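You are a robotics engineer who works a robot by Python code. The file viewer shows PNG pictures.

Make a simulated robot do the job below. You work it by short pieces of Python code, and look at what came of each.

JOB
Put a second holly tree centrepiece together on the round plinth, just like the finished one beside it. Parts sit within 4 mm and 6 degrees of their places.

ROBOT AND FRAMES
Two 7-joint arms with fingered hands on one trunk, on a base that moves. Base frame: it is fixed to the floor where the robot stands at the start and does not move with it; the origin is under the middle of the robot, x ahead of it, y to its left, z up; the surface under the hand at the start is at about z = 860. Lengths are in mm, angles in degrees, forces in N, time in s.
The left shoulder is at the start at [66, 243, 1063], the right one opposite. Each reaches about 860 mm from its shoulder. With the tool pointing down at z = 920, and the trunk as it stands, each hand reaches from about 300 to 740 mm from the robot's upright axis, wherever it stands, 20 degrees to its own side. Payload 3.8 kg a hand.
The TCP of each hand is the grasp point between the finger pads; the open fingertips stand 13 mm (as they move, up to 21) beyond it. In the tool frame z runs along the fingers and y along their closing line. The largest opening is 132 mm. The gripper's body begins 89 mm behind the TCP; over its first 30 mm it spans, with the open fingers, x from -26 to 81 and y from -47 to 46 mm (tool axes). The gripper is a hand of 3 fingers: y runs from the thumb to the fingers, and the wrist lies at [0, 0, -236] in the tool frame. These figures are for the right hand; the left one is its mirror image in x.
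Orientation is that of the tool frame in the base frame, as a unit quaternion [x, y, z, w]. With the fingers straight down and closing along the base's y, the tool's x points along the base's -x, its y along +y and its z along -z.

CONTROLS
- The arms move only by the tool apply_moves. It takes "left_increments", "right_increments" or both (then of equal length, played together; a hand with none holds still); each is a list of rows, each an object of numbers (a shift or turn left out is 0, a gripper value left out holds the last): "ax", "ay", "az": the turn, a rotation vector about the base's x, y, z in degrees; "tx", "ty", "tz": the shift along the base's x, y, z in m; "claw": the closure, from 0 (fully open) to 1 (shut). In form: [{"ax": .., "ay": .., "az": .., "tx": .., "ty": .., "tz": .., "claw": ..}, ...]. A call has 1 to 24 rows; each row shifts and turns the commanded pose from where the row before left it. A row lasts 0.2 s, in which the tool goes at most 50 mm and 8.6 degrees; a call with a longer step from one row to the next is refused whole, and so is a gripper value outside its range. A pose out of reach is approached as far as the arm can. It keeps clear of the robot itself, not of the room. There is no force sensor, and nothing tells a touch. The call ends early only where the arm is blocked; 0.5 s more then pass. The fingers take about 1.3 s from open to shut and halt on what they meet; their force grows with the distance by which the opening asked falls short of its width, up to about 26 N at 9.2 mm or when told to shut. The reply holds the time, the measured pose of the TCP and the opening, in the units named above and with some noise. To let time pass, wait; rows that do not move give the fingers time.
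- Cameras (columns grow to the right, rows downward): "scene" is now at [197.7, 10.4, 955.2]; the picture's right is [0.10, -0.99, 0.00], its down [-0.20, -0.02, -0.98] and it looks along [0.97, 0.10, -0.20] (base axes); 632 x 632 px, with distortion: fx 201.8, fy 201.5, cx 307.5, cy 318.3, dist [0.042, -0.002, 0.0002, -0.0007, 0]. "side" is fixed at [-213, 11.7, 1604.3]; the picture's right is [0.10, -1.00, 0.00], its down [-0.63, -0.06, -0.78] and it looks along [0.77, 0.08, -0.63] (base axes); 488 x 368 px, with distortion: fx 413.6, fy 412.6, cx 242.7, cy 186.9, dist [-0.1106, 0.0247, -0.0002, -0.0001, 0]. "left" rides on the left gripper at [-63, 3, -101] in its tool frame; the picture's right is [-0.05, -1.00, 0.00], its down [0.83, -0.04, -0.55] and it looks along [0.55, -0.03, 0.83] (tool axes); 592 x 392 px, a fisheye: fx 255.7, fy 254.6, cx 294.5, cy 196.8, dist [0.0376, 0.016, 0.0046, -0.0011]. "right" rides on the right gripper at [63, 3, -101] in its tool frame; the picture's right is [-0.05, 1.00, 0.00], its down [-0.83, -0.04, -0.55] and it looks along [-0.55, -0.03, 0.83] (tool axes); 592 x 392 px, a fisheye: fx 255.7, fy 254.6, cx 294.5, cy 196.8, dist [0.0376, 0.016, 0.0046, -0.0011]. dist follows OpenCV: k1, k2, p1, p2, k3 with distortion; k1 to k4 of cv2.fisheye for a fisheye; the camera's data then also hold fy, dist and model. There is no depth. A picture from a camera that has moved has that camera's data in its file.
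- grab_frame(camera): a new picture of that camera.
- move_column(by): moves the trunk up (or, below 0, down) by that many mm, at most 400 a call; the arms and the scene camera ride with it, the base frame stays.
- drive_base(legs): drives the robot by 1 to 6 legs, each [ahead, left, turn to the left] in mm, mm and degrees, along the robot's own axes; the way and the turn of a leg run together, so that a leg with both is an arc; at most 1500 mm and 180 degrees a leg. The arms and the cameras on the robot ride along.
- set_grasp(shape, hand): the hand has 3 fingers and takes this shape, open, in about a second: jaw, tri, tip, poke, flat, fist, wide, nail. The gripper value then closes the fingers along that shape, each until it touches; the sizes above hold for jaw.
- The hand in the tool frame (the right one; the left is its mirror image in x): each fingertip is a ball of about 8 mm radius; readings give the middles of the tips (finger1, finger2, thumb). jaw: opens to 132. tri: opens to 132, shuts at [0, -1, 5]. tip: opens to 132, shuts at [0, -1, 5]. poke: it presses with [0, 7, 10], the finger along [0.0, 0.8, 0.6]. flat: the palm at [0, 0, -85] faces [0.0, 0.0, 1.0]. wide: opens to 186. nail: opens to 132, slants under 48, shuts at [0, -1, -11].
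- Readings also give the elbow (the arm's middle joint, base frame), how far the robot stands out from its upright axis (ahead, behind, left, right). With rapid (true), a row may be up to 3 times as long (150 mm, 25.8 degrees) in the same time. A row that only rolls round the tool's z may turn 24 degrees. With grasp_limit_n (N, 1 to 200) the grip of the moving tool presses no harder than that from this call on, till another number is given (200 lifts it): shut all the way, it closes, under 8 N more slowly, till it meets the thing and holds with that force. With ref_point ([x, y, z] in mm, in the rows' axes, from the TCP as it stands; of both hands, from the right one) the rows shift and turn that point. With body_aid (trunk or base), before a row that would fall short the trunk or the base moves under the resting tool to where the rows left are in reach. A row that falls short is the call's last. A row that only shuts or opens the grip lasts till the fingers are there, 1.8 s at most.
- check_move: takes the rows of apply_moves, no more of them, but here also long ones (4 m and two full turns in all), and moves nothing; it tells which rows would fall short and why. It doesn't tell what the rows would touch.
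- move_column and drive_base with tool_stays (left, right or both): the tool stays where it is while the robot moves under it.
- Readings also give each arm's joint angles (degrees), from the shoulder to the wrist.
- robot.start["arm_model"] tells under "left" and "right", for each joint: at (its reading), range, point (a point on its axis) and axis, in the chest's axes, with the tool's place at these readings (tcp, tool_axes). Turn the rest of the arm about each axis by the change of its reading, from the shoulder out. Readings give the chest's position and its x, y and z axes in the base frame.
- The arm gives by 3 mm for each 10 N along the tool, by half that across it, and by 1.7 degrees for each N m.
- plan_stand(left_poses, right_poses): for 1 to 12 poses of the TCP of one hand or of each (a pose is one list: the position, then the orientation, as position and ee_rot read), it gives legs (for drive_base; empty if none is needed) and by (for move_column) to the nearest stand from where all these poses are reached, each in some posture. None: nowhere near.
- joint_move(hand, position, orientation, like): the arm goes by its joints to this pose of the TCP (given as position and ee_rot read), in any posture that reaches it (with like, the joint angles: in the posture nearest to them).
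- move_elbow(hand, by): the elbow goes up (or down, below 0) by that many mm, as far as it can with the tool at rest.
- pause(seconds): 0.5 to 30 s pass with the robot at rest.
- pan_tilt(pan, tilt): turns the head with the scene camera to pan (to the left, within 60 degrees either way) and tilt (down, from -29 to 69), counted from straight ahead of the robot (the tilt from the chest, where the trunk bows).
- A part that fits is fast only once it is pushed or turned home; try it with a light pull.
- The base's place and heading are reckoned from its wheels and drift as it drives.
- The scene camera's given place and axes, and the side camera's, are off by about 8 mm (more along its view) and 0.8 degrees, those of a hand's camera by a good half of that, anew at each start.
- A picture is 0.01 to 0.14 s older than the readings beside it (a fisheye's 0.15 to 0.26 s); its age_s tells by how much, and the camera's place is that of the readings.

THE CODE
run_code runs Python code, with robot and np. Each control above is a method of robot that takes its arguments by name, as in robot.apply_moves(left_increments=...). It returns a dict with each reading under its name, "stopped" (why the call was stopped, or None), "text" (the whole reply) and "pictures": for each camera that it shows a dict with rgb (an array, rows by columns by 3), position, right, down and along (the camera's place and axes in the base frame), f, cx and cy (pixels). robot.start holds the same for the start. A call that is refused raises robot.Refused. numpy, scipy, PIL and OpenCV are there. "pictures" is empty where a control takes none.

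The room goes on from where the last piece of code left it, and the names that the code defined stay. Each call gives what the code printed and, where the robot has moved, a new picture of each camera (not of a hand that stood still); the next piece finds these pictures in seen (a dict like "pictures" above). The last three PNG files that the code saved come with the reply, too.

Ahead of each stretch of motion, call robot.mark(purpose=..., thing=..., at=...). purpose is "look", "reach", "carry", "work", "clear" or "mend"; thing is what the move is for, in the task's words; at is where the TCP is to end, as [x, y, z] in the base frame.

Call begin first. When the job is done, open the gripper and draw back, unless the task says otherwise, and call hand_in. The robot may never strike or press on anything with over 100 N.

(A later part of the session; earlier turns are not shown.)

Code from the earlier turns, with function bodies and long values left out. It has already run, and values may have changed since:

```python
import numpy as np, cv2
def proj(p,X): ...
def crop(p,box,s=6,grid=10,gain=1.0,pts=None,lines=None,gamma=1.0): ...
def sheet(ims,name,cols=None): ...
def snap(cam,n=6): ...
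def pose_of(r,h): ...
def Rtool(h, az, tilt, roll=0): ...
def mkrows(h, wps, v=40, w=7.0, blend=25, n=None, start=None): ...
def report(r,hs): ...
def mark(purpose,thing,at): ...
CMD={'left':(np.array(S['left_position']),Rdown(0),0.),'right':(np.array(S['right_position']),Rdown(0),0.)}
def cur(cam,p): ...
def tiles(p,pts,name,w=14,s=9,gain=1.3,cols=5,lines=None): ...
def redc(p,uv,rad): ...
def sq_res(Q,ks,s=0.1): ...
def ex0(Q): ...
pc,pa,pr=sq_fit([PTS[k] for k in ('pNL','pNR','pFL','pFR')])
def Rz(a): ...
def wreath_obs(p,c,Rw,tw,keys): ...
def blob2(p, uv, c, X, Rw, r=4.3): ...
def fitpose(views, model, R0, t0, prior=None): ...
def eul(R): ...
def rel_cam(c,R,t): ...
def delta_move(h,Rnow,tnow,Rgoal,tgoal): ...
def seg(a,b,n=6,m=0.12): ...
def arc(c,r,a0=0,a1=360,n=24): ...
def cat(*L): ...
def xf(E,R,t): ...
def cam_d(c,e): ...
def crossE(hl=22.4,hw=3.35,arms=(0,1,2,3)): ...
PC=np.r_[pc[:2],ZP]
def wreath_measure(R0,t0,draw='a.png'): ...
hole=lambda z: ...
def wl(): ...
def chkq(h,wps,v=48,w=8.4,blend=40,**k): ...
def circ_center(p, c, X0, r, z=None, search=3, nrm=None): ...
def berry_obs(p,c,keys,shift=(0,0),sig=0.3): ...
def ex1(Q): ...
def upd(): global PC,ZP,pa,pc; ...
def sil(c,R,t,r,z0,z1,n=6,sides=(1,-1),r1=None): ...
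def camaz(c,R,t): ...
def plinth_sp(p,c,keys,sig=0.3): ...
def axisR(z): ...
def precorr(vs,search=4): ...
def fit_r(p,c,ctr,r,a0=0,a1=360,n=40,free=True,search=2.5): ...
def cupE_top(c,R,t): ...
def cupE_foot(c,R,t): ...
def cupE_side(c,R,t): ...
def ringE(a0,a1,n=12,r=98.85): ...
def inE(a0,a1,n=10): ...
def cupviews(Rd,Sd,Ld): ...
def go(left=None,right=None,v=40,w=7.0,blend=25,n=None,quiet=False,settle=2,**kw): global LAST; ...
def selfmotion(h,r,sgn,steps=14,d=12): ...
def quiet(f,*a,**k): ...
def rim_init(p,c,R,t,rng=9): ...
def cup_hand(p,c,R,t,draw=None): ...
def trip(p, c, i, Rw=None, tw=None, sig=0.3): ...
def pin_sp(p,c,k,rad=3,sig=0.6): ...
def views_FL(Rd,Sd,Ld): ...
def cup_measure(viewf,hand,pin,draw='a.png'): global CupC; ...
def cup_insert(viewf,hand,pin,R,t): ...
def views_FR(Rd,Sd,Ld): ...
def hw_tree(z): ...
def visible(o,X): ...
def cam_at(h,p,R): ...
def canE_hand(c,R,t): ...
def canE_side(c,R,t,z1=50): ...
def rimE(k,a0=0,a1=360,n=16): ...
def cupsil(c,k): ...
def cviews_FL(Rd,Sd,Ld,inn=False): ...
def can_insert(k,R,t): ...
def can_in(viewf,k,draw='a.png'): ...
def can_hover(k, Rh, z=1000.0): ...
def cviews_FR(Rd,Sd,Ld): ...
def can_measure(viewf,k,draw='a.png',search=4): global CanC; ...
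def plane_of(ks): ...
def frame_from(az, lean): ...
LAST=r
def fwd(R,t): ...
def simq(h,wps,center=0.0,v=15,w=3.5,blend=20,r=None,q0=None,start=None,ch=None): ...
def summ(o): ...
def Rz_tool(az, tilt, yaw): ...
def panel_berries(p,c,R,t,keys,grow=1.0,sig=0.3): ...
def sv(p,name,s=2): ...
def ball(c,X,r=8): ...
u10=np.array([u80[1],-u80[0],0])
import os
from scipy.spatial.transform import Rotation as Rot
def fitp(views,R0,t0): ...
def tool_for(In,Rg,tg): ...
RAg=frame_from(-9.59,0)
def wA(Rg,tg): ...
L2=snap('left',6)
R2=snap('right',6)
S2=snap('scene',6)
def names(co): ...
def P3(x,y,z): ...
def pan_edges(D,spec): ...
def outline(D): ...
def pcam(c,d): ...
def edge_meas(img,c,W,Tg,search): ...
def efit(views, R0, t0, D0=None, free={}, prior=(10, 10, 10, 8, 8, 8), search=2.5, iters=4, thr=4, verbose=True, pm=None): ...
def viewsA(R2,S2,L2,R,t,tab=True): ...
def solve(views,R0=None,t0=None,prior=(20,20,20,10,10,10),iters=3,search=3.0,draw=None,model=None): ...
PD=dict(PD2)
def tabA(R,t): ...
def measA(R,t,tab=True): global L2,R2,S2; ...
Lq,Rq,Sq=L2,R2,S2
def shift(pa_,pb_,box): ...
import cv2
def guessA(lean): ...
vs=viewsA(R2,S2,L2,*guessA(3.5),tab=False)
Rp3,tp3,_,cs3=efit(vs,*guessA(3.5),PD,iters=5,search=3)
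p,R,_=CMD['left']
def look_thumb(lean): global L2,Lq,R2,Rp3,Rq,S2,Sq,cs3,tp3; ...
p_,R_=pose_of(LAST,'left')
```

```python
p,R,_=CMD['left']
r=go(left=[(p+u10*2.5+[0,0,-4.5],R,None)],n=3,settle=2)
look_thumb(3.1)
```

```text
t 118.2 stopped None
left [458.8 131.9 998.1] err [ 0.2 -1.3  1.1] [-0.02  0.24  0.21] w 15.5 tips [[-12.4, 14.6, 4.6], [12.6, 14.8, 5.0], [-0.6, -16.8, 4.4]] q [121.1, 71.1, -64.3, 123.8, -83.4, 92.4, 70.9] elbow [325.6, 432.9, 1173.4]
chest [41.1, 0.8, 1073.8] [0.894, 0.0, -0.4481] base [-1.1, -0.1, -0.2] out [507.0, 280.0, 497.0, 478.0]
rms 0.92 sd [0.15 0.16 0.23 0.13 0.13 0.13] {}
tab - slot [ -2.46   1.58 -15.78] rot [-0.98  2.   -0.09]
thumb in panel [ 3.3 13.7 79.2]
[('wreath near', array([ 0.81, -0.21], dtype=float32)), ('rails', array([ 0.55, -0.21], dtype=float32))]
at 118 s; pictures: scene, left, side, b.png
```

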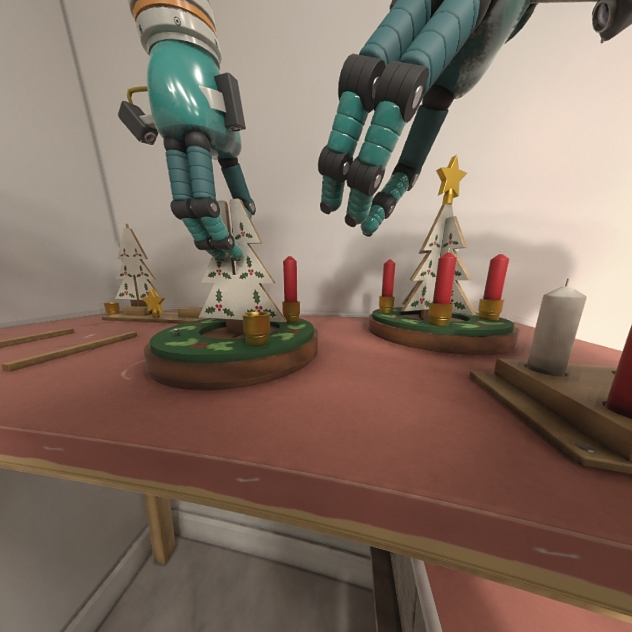

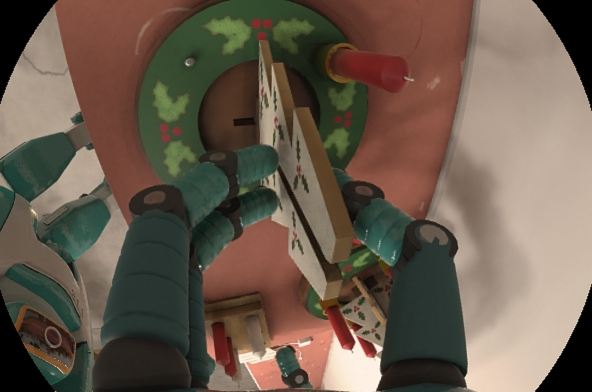

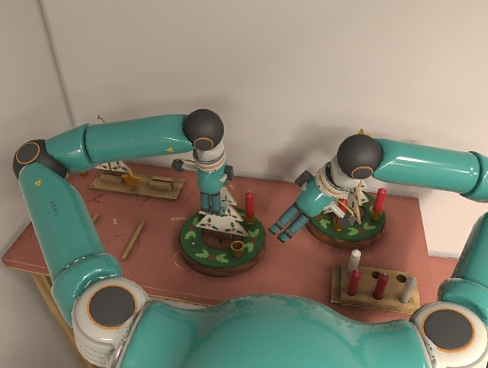

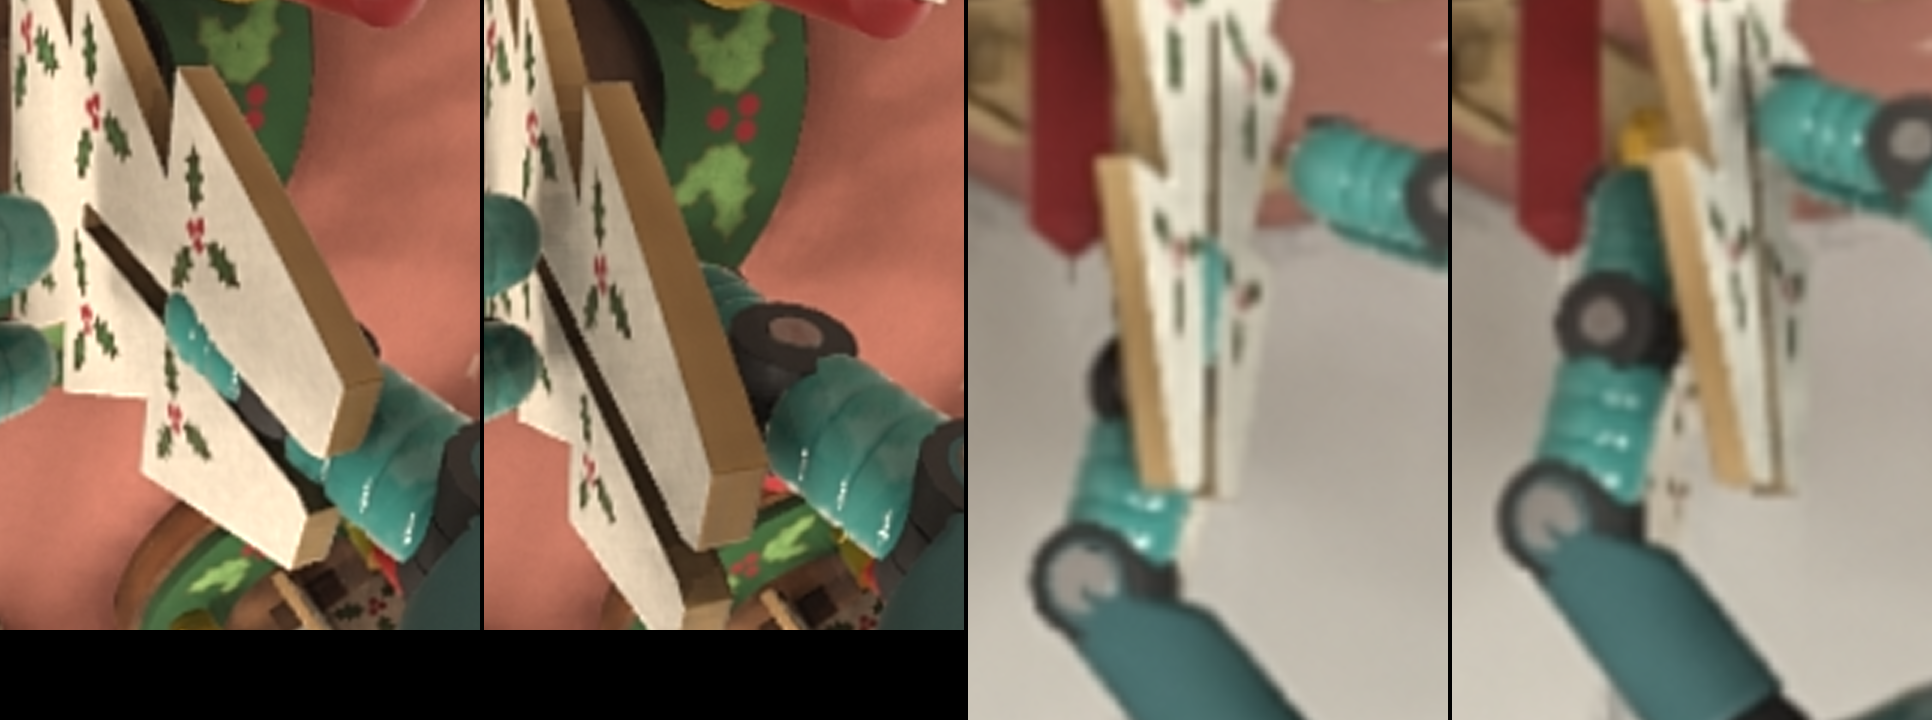

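```python
vs=viewsA(R2,S2,L2,*guessA(0),tab=False)
for v in vs: v['box']=None
Rp3,tp3,_,cs3=efit(vs,*guessA(0),PD,iters=5,search=4)
print('tab - slot',(Rz(pa).T@(tabA(Rp3,tp3)-PC)).round(2),'rot',(Rz(pa).T@np.degrees(Rot.from_matrix(Rp3@RAg.T).as_rotvec())).round(2),tp3)
print(LAST['trunk travel left (down, up)'],LAST['left_joint angles'])
RB0=frame_from(-5.45,2.3); oB=np.array([663,478.7,919.8])+RB0[:,1]*3
def graspB(RB,oB,t,x0,z0,rel=0):
    # tool in the panel's frame: fingers on the front (-y), leaning in-plane from the right by t
    Rt=Rz(-84.55+90).T@np.eye(3)
    Rt=frame_from(-5.45,0).T@Rtool('left',84.55,t)
    Rt=Rt@Rot.from_euler('x',rel,degrees=True).as_matrix()
    return oB+RB@(np.array([x0,0,z0])-Rt@[0,0,4.5]),RB@Rt
p0,R0c,_=CMD['left']
for t in (25,30,35,40,45):
    g,Rg=graspB(RB0,oB,t,3.2,137)
    InB=(Rg.T@RB0,Rg.T@(oB-g))
    RBg=frame_from(-99.59,0)
    W1=[(p0+[0,0,75],R0c,0.72),(g-Rg[:,2]*45,Rg,None),(g,Rg,None)]
    W2=[(g+[0,0,28],Rg,None)]
    top=tool_for(InB,RBg,np.r_[PC[:2],920+190]); fin=tool_for(InB,RBg,np.r_[PC[:2],918])
    mid=tool_for(InB,frame_from(-50,0),np.array([540,330,920+150.]))
    W3=[mid+(None,),top+(None,)]; W4=[fin+(None,)]
    print('tilt',t,g.round(1),top[0].round(0),fin[1][:,2].round(2))
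    for W in (W1,W1+W2,W1+W2+W3,W1+W2+W3+W4): print('   ',summ(simq('left',W)))
```

```text
rms 0.64 sd [0.12 0.12 0.18 0.1  0.11 0.1 ] {}
tab - slot [  0.18   0.54 -15.69] rot [-0.11 -1.71  0.02] [459.09430606 132.33945044 920.07262094]
[-375.0, 107.0] [121.1, 71.1, -64.3, 123.8, -83.4, 92.4, 70.9]
tilt 25 [ 671.1  472.8 1060.6] [ 455.  132. 1251.] [ 0.42 -0.07 -0.91]
    end [ 129.   50.  -83.   18. -110.  104.  -16.] maxerr 15 j2max 73 minmargin 1 elbow y max 434 z min 1175
    end [ 132.   51.  -83.   19. -112.  106.  -17.] maxerr 20 j2max 73 minmargin 1 elbow y max 434 z min 1175
    end [155.  67. -69.  93. -69. 108. -32.] maxerr 59 j2max 76 minmargin 0 elbow y max 434 z min 1175
    end [138.  76. -74. 125. -80.  88. -18.] maxerr 66 j2max 76 minmargin 0 elbow y max 438 z min 1175
tilt 30 [ 671.1  472.5 1060.5] [ 455.  132. 1251.] [ 0.49 -0.08 -0.87]
    end [ 129.   51.  -86.   23. -112.  103.  -13.] maxerr 2 j2max 72 minmargin 0 elbow y max 432 z min 1175
    end [ 132.   49.  -86.   18. -113.  104.  -17.] maxerr 8 j2max 72 minmargin 0 elbow y max 432 z min 1175
    end [154.  68. -66.  99. -72. 106. -30.] maxerr 1 j2max 77 minmargin 0 elbow y max 437 z min 1175
    end [ 147.   17.   -2.    2. -164.  115.  -83.] maxerr 330 j2max 72 minmargin 0 elbow y max 432 z min 1175
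tilt 35 [ 671.1  472.1 1060.3] [ 455.  132. 1251.] [ 0.57 -0.1  -0.82]
    end [ 129.   54.  -88.   33. -113.  103.   -7.] maxerr 0 j2max 72 minmargin 0 elbow y max 432 z min 1175
    end [ 131.   50.  -89.   23. -114.  103.  -13.] maxerr 0 j2max 72 minmargin 0 elbow y max 432 z min 1175
    end [152.  70. -63. 104. -76. 105. -28.] maxerr 0 j2max 78 minmargin 0 elbow y max 442 z min 1175
    end [134.  78. -69. 134. -90.  86. -11.] maxerr 0 j2max 78 minmargin 0 elbow y max 450 z min 1175
tilt 40 [ 671.   471.8 1060. ] [ 454.  132. 1250.] [ 0.63 -0.11 -0.77]
    end [ 129.   56.  -91.   40. -114.  103.   -3.] maxerr 0 j2max 71 minmargin 0 elbow y max 432 z min 1175
    end [ 131.   53.  -91.   33. -115.  104.   -7.] maxerr 0 j2max 71 minmargin 0 elbow y max 432 z min 1175
    end [152.  72. -63. 109. -79. 102. -26.] maxerr 0 j2max 79 minmargin 0 elbow y max 446 z min 1175
    end [134.  79. -70. 139. -95.  85.  -7.] maxerr 0 j2max 79 minmargin 0 elbow y max 455 z min 1175
tilt 45 [ 671.   471.5 1059.7] [ 454.  133. 1250.] [ 0.7  -0.12 -0.71]
    end [ 129.   56.  -94.   45. -116.  104.    1.] maxerr 0 j2max 71 minmargin 0 elbow y max 432 z min 1175
    end [ 132.   55.  -94.   40. -116.  104.   -3.] maxerr 0 j2max 71 minmargin 0 elbow y max 432 z min 1175
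    end [154.  75. -65. 114. -81.  97. -24.] maxerr 0 j2max 80 minmargin 0 elbow y max 449 z min 1175
    end [ 137.   81.  -73.  143. -101.   83.   -3.] maxerr 0 j2max 81 minmargin 0 elbow y max 459 z min 1175
at 118 s; pictures: none, as the robot has not moved
```

```python
gB,RgB=graspB(RB0,oB,37,3.3,137)
print(gB,RgB.round(3))
preB=gB-RgB[:,2]*45
Rm=Rot.from_rotvec(Rot.from_matrix(RgB@R0c.T).as_rotvec()*0.55).as_matrix()@R0c
W1=[(p0+[0,0,12],R0c,0.76),(p0+[0,0,80],R0c,0.72),((p0+[0,0,80])*0.45+preB*0.55+[0,0,8],Rm,None),(preB,RgB,None)]
o=simq('left',W1); print(summ(o)); print(type(o),len(o),o[0] if isinstance(o,list) else None)
print(chkq('left',W1,v=40,w=6,blend=25))
```

```text
[ 671.03017179  471.89840333 1060.16020132] [[-0.1   -0.995  0.025]
 [-0.793  0.095  0.602]
 [-0.601  0.04  -0.798]]
end [ 133.   50.  -91.   31. -113.  106.   -8.] maxerr 0 j2max 71 minmargin 0 elbow y max 432 z min 1175
<class 'list'> 33 (array([ 458.5894768 ,  133.23740158, 1002.07673053]), array([121.74820537,  71.05019865, -63.93946985, 123.26237677, -82.7753368 ,  92.87916411,  70.52673866]), np.float64(3.0304814281981263e-13), array([ 327.46340085,  432.04620481, 1175.24676027]), np.float64(20.737623228143804))
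(14, 'every row is in reach')
at 118 s; pictures: scene, side
```

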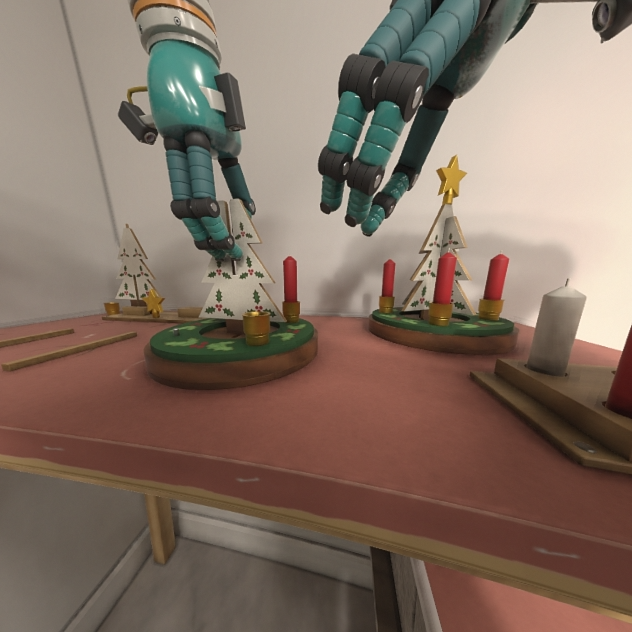

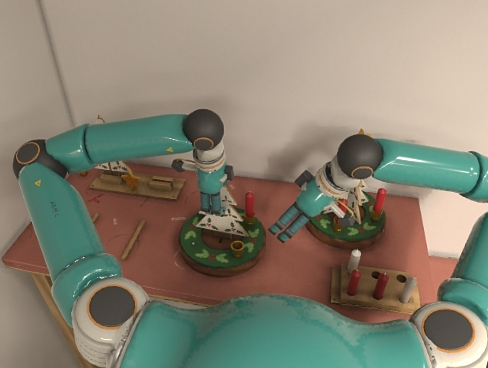

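```python
for q in o[::2]: print(q[0].round(0),q[1].round(0),round(q[2],1),q[3].round(0),round(q[4]))
rows,cm=mkrows('left',W1,38,6,25)
for q in cm: print(q[0].round(0),round(q[2],2))
```

```text
[ 459.  133. 1002.] [122.  71. -64. 123. -83.  93.  71.] 0.0 [ 327.  432. 1175.] 21
[ 459.  133. 1028.] [124.  71. -63. 121. -80.  95.  69.] 0.0 [ 326.  429. 1186.] 20
[ 459.  133. 1057.] [127.  70. -61. 118. -77.  98.  68.] 0.0 [ 325.  424. 1198.] 17
[ 464.  142. 1077.] [129.  70. -61. 114. -76. 101.  65.] 0.0 [ 323.  421. 1206.] 14
[ 480.  165. 1080.] [129.  71. -62. 110. -77. 104.  61.] 0.0 [ 321.  423. 1206.] 11
[ 497.  189. 1083.] [130.  71. -64. 106. -79. 107.  56.] 0.0 [ 320.  425. 1205.] 8
[ 513.  213. 1086.] [130.  71. -65. 101. -81. 110.  51.] 0.0 [ 321.  424. 1205.] 5
[ 529.  238. 1088.] [130.  71. -67.  97. -84. 112.  46.] 0.0 [ 322.  423. 1205.] 3
[ 546.  262. 1091.] [130.  70. -69.  92. -87. 114.  40.] 0.0 [ 324.  420. 1206.] 1
[ 562.  286. 1093.] [131.  69. -72.  87. -90. 115.  35.] 0.0 [ 326.  416. 1208.] 0
[ 579.  310. 1095.] [133.  68. -76.  81. -93. 115.  29.] 0.0 [ 328.  410. 1213.] 0
[ 595.  334. 1096.] [133.  67. -79.  75. -96. 115.  23.] 0.0 [ 333.  403. 1213.] 0
[ 611.  359. 1096.] [ 134.   65.  -81.   68. -100.  115.   18.] 0.0 [ 339.  393. 1213.] 0
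[ 628.  383. 1096.] [ 134.   62.  -84.   61. -104.  113.   12.] 0.0 [ 347.  381. 1212.] 2
[ 644.  407. 1096.] [ 134.   59.  -86.   52. -107.  112.    5.] 0.0 [ 357.  365. 1209.] 3
[ 661.  431. 1096.] [ 133.   54.  -89.   40. -111.  109.   -2.] 0.0 [ 369.  342. 1205.] 6
[ 670.  445. 1096.] [ 133.   50.  -91.   31. -113.  106.   -8.] 0.0 [ 378.  321. 1200.] 9
[ 459.  133. 1002.] 0.84
[ 459.  133. 1019.] 0.75
[ 459.  133. 1054.] 0.73
[ 466.  145. 1077.] 0.72
[ 486.  174. 1081.] 0.72
[ 506.  203. 1085.] 0.72
[ 526.  233. 1088.] 0.72
[ 546.  263. 1091.] 0.72
[ 567.  293. 1094.] 0.72
[ 587.  322. 1096.] 0.72
[ 607.  352. 1096.] 0.72
[ 627.  382. 1096.] 0.72
[ 648.  412. 1096.] 0.72
[ 663.  434. 1096.] 0.72
[ 670.  445. 1096.] 0.72
at 118 s; pictures: none, as the robot has not moved
```

```python
Rm2=Rot.from_rotvec(np.radians(-8)*np.array([0,1,0])).as_matrix()@Rm; print(Rm[:,2],Rm2[:,2])
W1=[(p0+[0,0,8],R0c,0.76),(p0+[0,0,82],R0c,0.72),((p0+[0,0,82])*0.45+preB*0.55+[0,0,4],Rm2,None),(preB,RgB,None)]
print(summ(simq('left',W1)))
mark('clear','tree panel with the slot from the top',W1[1][0])
r=go(left=W1[:1],n=1,settle=0,quiet=True)
rows,cm=mkrows('left',W1[1:],38,6,25)
r=robot.apply_moves(left_increments=rows[:3]); print(r['stopped'])
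mark('reach','tree panel with the slot from the bottom',gB)
r=robot.apply_moves(left_increments=rows[3:]+[{'tx':0.0}]*2); LAST=r; CMD['left']=cm[-1]; report(r,['left'])
L2=snap('left',6); R2=snap('right',6); S2=snap('scene',6)
sv(L2,'l.png'); crop(S2,(95,170,175,330),s=8,grid=10,gain=1.2).save('a2.png'); crop(R2,(255,130,335,380),s=5,grid=10,gain=1.2).save('a3.png')
```

```text
[ 0.15238233  0.3293467  -0.93183173] [ 0.28058527  0.3293467  -0.90155569]
end [ 132.   50.  -87.   31. -116.  107.   -8.] maxerr 0 j2max 73 minmargin 2 elbow y max 433 z min 1175
None
t 122.8 stopped None
left [ 669.4  444.3 1096.7] err [-0.5 -0.5  0.6] [0.05 0.09 0.35] w 37.0 tips [[-12.1, 26.4, 5.9], [11.8, 26.2, 4.8], [0.2, -27.2, 4.5]] q [135.2, 49.7, -99.6, 29.6, -105.3, 104.1, -7.2] elbow [375.1, 314.5, 1209.4]
chest [41.0, 0.5, 1074.4] [0.8932, 0.0, -0.4497] base [-1.1, -0.1, -0.2] out [737.0, 280.0, 473.0, 478.0]
at 123 s; pictures: scene, left, side, l.png, a2.png, a3.png
```

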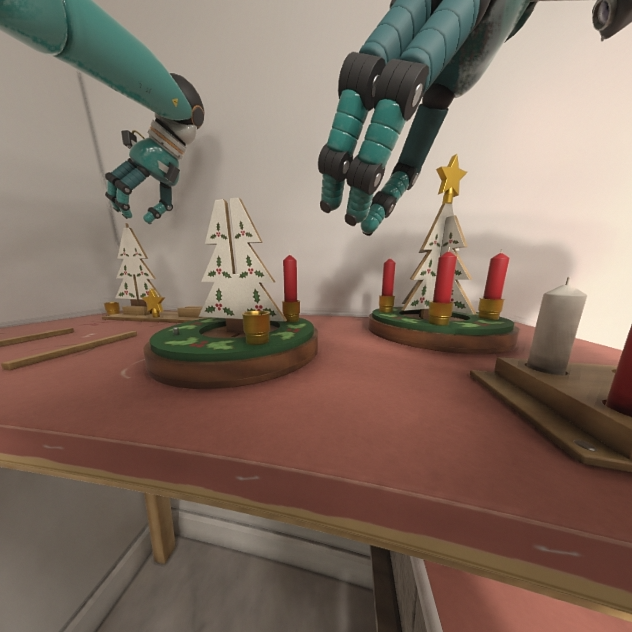

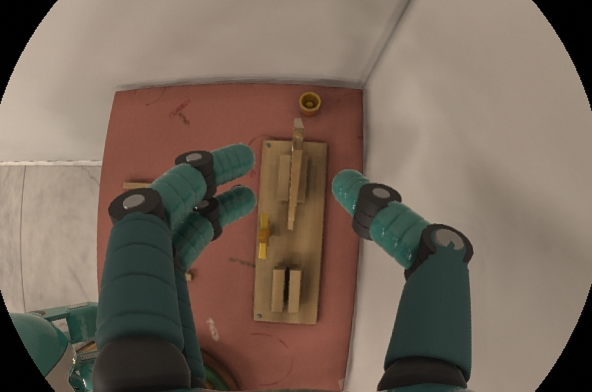

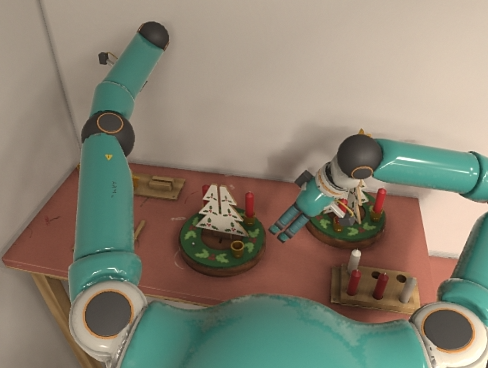

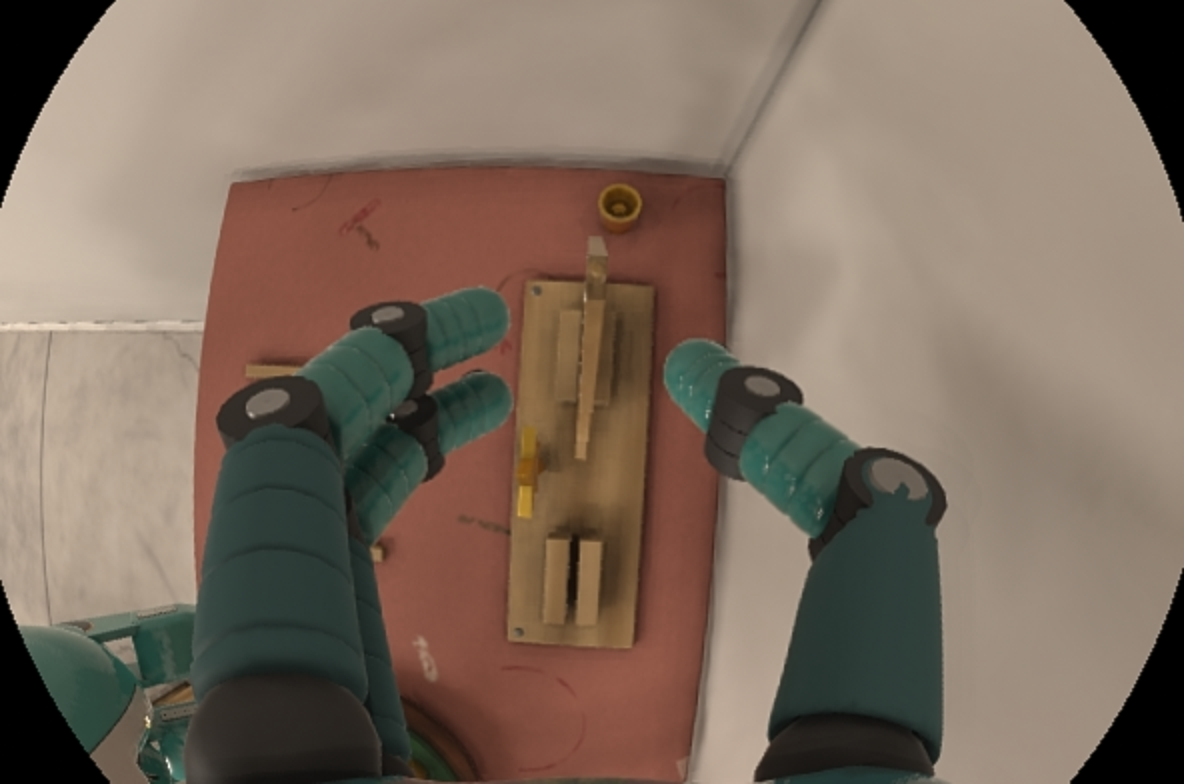

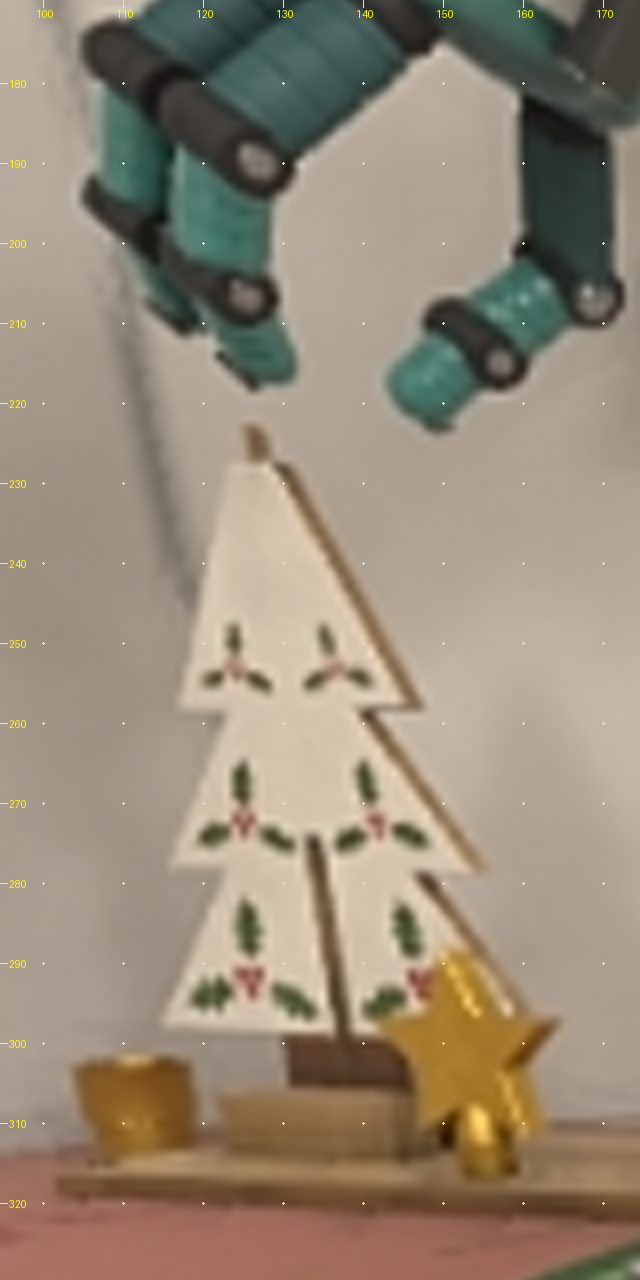

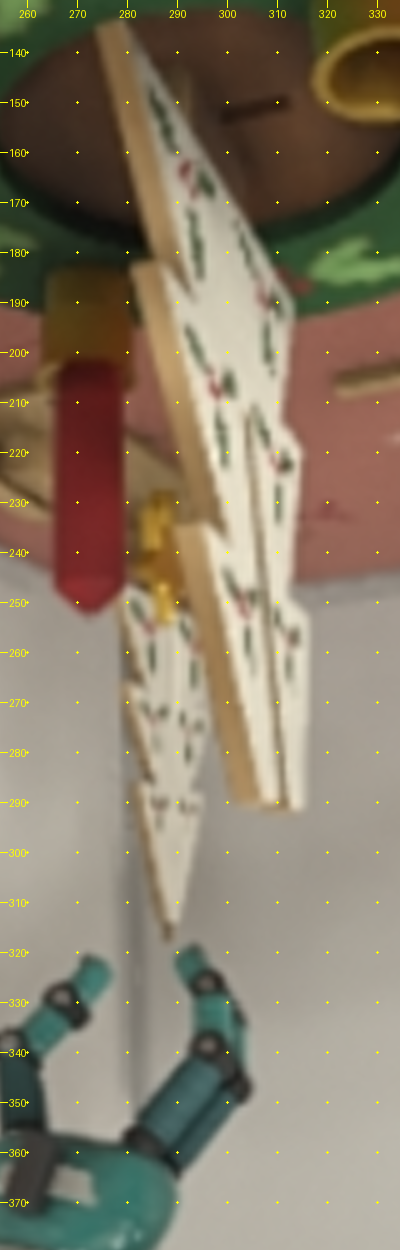

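```python
PB=dict(PD); PB.update(zt=148.,wt=7.)
cL=cur('left',L2); cR=cur('right',R2); cS=cur('scene',S2)
Lb1,Rb1,Sb1=L2,R2,S2
O=outline(PB)@RB0.T+oB
peg=np.array([[a,b,157] for a in (-2.7,2.7) for b in (-2.7,2.7)])@RB0.T+oB
p_,R_=pose_of(LAST,'left'); T=np.array(LAST['left_fingertips'])@R_.T+p_
crop(L2,(250,85,340,275),s=7,grid=10,gain=1.6).save('a1.png')
crop(L2,(250,85,340,275),s=7,grid=0,gain=1.6,pts=proj(cL,np.vstack([O,peg]))).save('a2.png')
crop(S2,(100,200,170,320),s=10,grid=0,gain=1.2,pts=np.vstack([proj(cS,np.vstack([O,peg]))]+[ball(cS,X) for X in T])).save('a3.png')
```

```text
at 123 s; pictures: a1.png, a2.png, a3.png
```

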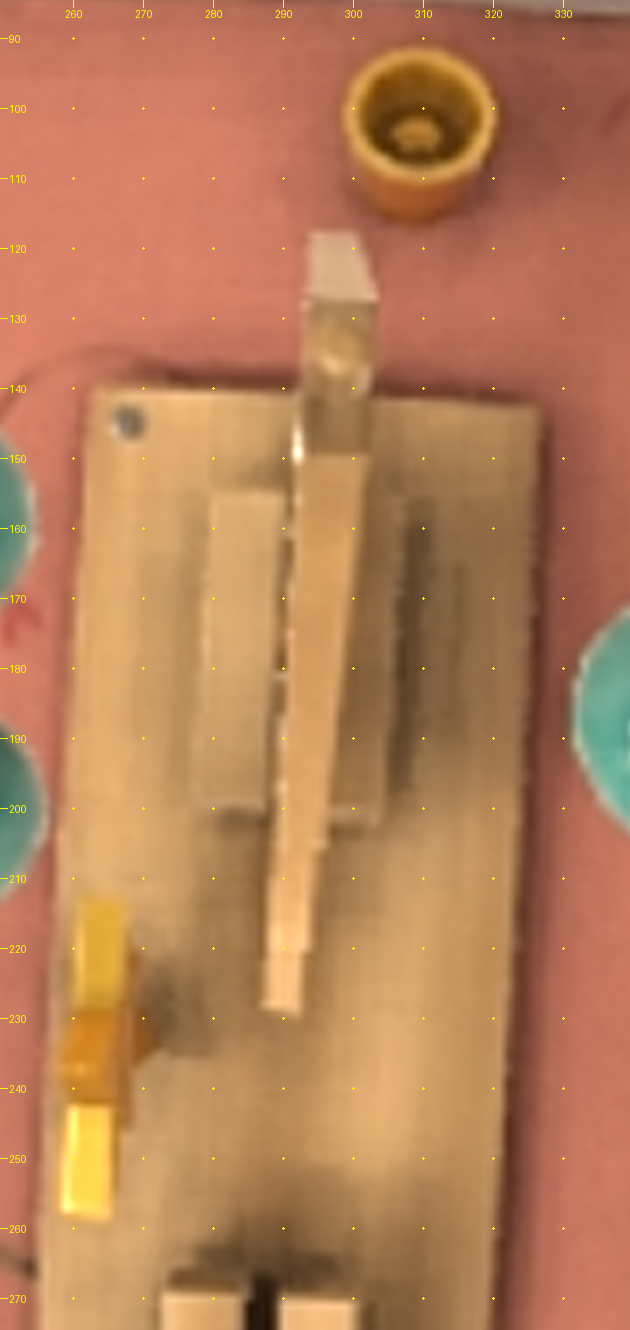

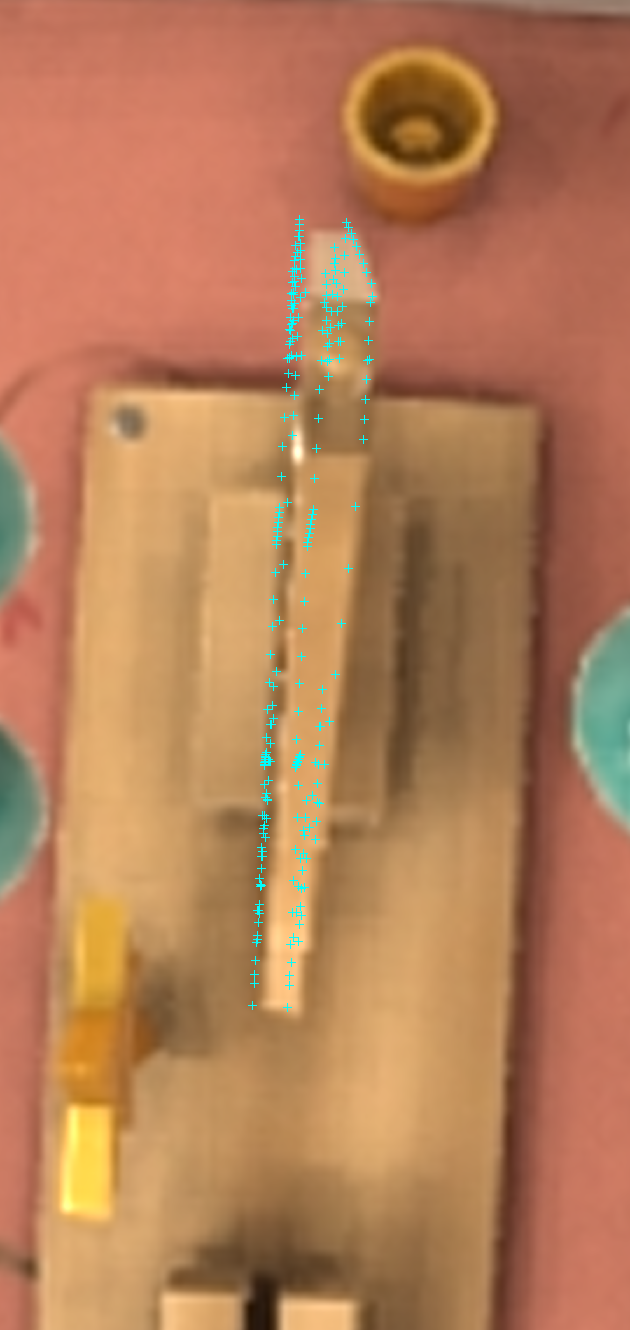

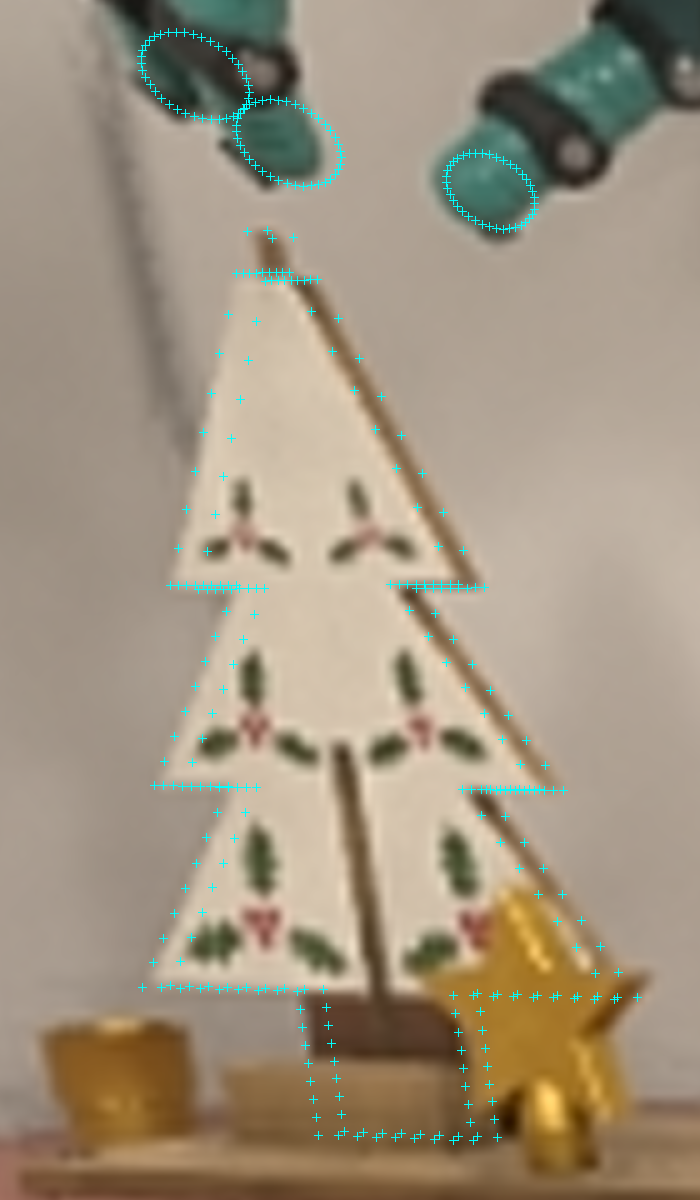

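```python
def topE(D,sides='LR'): return cat(*[seg(P3({'L':-1,'R':1}[s]*D['wt'],-3,D['zt']),P3({'L':-1,'R':1}[s]*D['wt'],3,D['zt']),2,0.3) for s in sides])
vs=[dict(p=L2,c=cL,oe=lambda D,c,R,t:cat(pan_edges(D,'s3Rf s3Rb e1Rx e3Lx s3Lb s3Lf'),topE(D)),sig=(0.01,0.01),box=(270,105,320,240),gain=1.6),
    dict(p=S2,c=cS,oe=lambda D,c,R,t:cat(pan_edges(D,'s1Lf s2Lf s3Lf s2Rf s3Rf s2Rb s3Rb b1Lf b2Lf b3Lf b3Rf'),seg(P3(-5,-3,D['zt']),P3(6,-3,D['zt']),3)),sig=(1.5,0.1),box=(105,215,170,310),op=panel_berries(S2,cS,RB0,oB,['f1L','f2L','f2R','f3L','f3R'])),
    dict(p=R2,c=cR,oe=lambda D,c,R,t:pan_edges(D,'s3Rf s3Lf s2Rf'),sig=(1.5,0.15),box=(270,240,305,325))]
RB1,oB1,PB1,csB=efit(vs,RB0,oB+[1,-1,0],PB,free={'zt':1.5,'wt':1},prior=(3,3,1,0.7,1,1),iters=5,search=2)
print(oB1-oB,np.degrees(Rot.from_matrix(RB1@RB0.T).as_rotvec()))
print((oB1+RB1@[0,0,137])-(oB+RB0@[0,0,137]))
```

```text
rms 0.49 sd [0.29 0.25 0.64 0.11 0.14 0.11] {'zt': (np.float64(146.74), np.float64(0.43)), 'wt': (np.float64(7.01), np.float64(0.12))}
[ 1.86711913 -0.91750088 -0.60403903] [ 0.04595299 -0.56432008 -0.33968431]
[ 0.51510882 -1.0557516  -0.55726401]
at 123 s; pictures: a1.png, a2.png, a3.png
```

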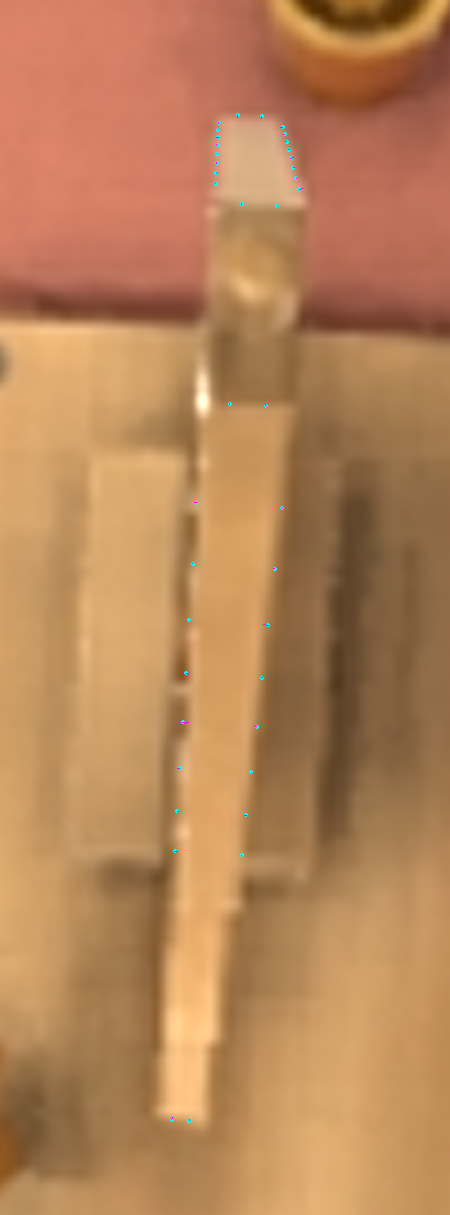

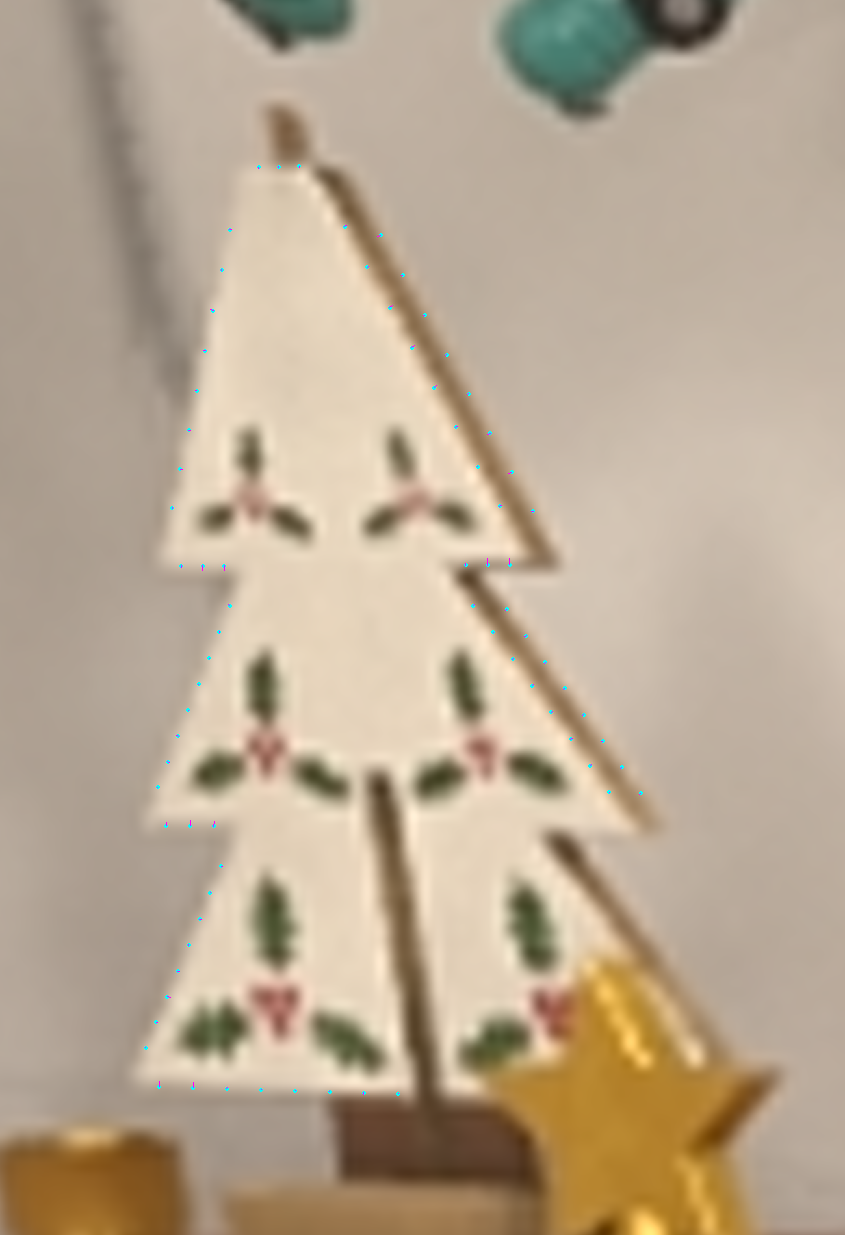

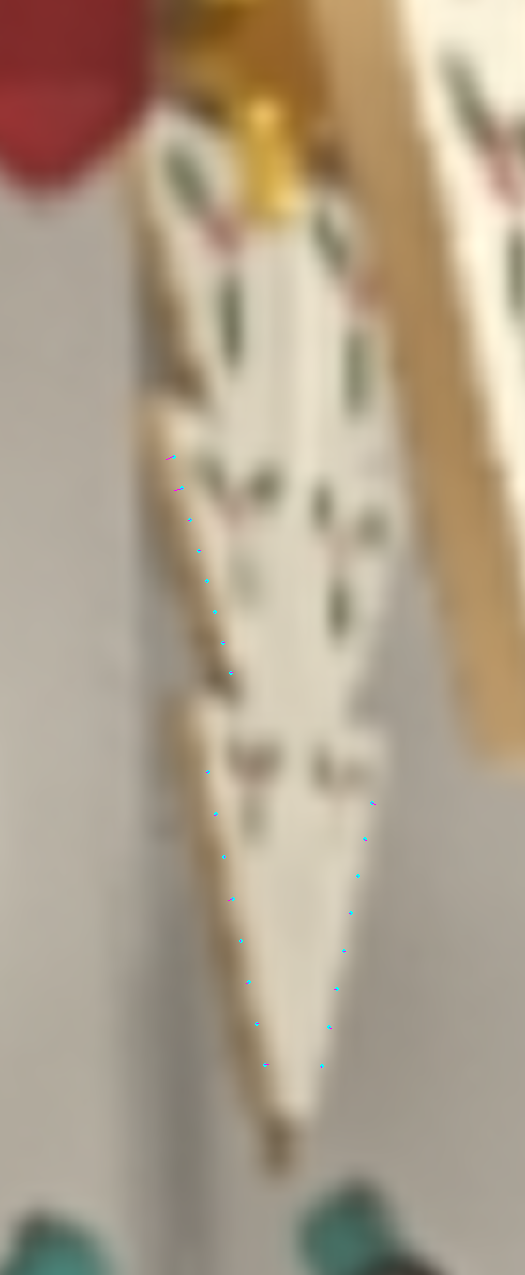

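```python
PB=dict(PB1)
gB,RgB=graspB(RB1,oB1,37,3.6,136.8,rel=7); print(gB,RgB[:,2])
InB=(RgB.T@RB1,RgB.T@(oB1-gB)); RBg=frame_from(-99.59,0)
top=tool_for(InB,RBg,np.r_[PC[:2],920+190]); fin=tool_for(InB,RBg,np.r_[PC[:2],918]); mid=tool_for(InB,frame_from(-50,0),np.array([540,330,920+150.]))
W1=[(gB,RgB,0.78)]; W2=[(gB+[0,0,28],RgB,None)]; W3=[mid+(None,),top+(None,)]; W4=[fin+(None,)]
for W in (W1,W1+W2,W1+W2+W3,W1+W2+W3+W4): print('   ',summ(simq('left',W)))
r=go(left=W1,v=16,w=3)
L2=snap('left',6); R2=snap('right',6); S2=snap('scene',6)
cL=cur('left',L2); cS=cur('scene',S2)
O=outline(PB)@RB1.T+oB1
crop(L2,(230,100,380,275),s=6,grid=0,gain=1.6,pts=proj(cL,O)).save('a1.png'); crop(S2,(95,190,165,280),s=12,grid=0,gain=1.2).save('a2.png')
```

```text
[ 670.89400486  470.62048723 1059.38307763] [ 0.15759884  0.58582243 -0.79496836]
    end [ 133.   64.  -98.   55. -106.   96.    4.] maxerr 0 j2max 64 minmargin 12 elbow y max 393 z min 1203
    end [ 136.   63.  -98.   50. -106.   98.    0.] maxerr 0 j2max 64 minmargin 12 elbow y max 388 z min 1205
    end [158.  77. -72. 106. -71.  93. -32.] maxerr 0 j2max 84 minmargin 10 elbow y max 462 z min 1205
    end [141.  86. -80. 137. -89.  73. -15.] maxerr 0 j2max 86 minmargin 7 elbow y max 475 z min 1205
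t 124.2 stopped None
left [ 670.3  471.3 1061.2] err [-0.6  0.7  1.8] [-0.03 -0.32  0.22] w 29.4 tips [[-11.9, 23.2, 4.6], [11.8, 23.1, 5.2], [-0.5, -24.1, 3.8]] q [133.2, 64.8, -97.8, 55.2, -105.8, 96.6, 4.5] elbow [343.0, 397.4, 1205.1]
chest [40.9, 0.5, 1074.4] [0.8932, 0.0, -0.4496] base [-1.1, -0.1, -0.2] out [729.0, 280.0, 499.0, 479.0]
at 124 s; pictures: scene, left, side, a1.png, a2.png
```

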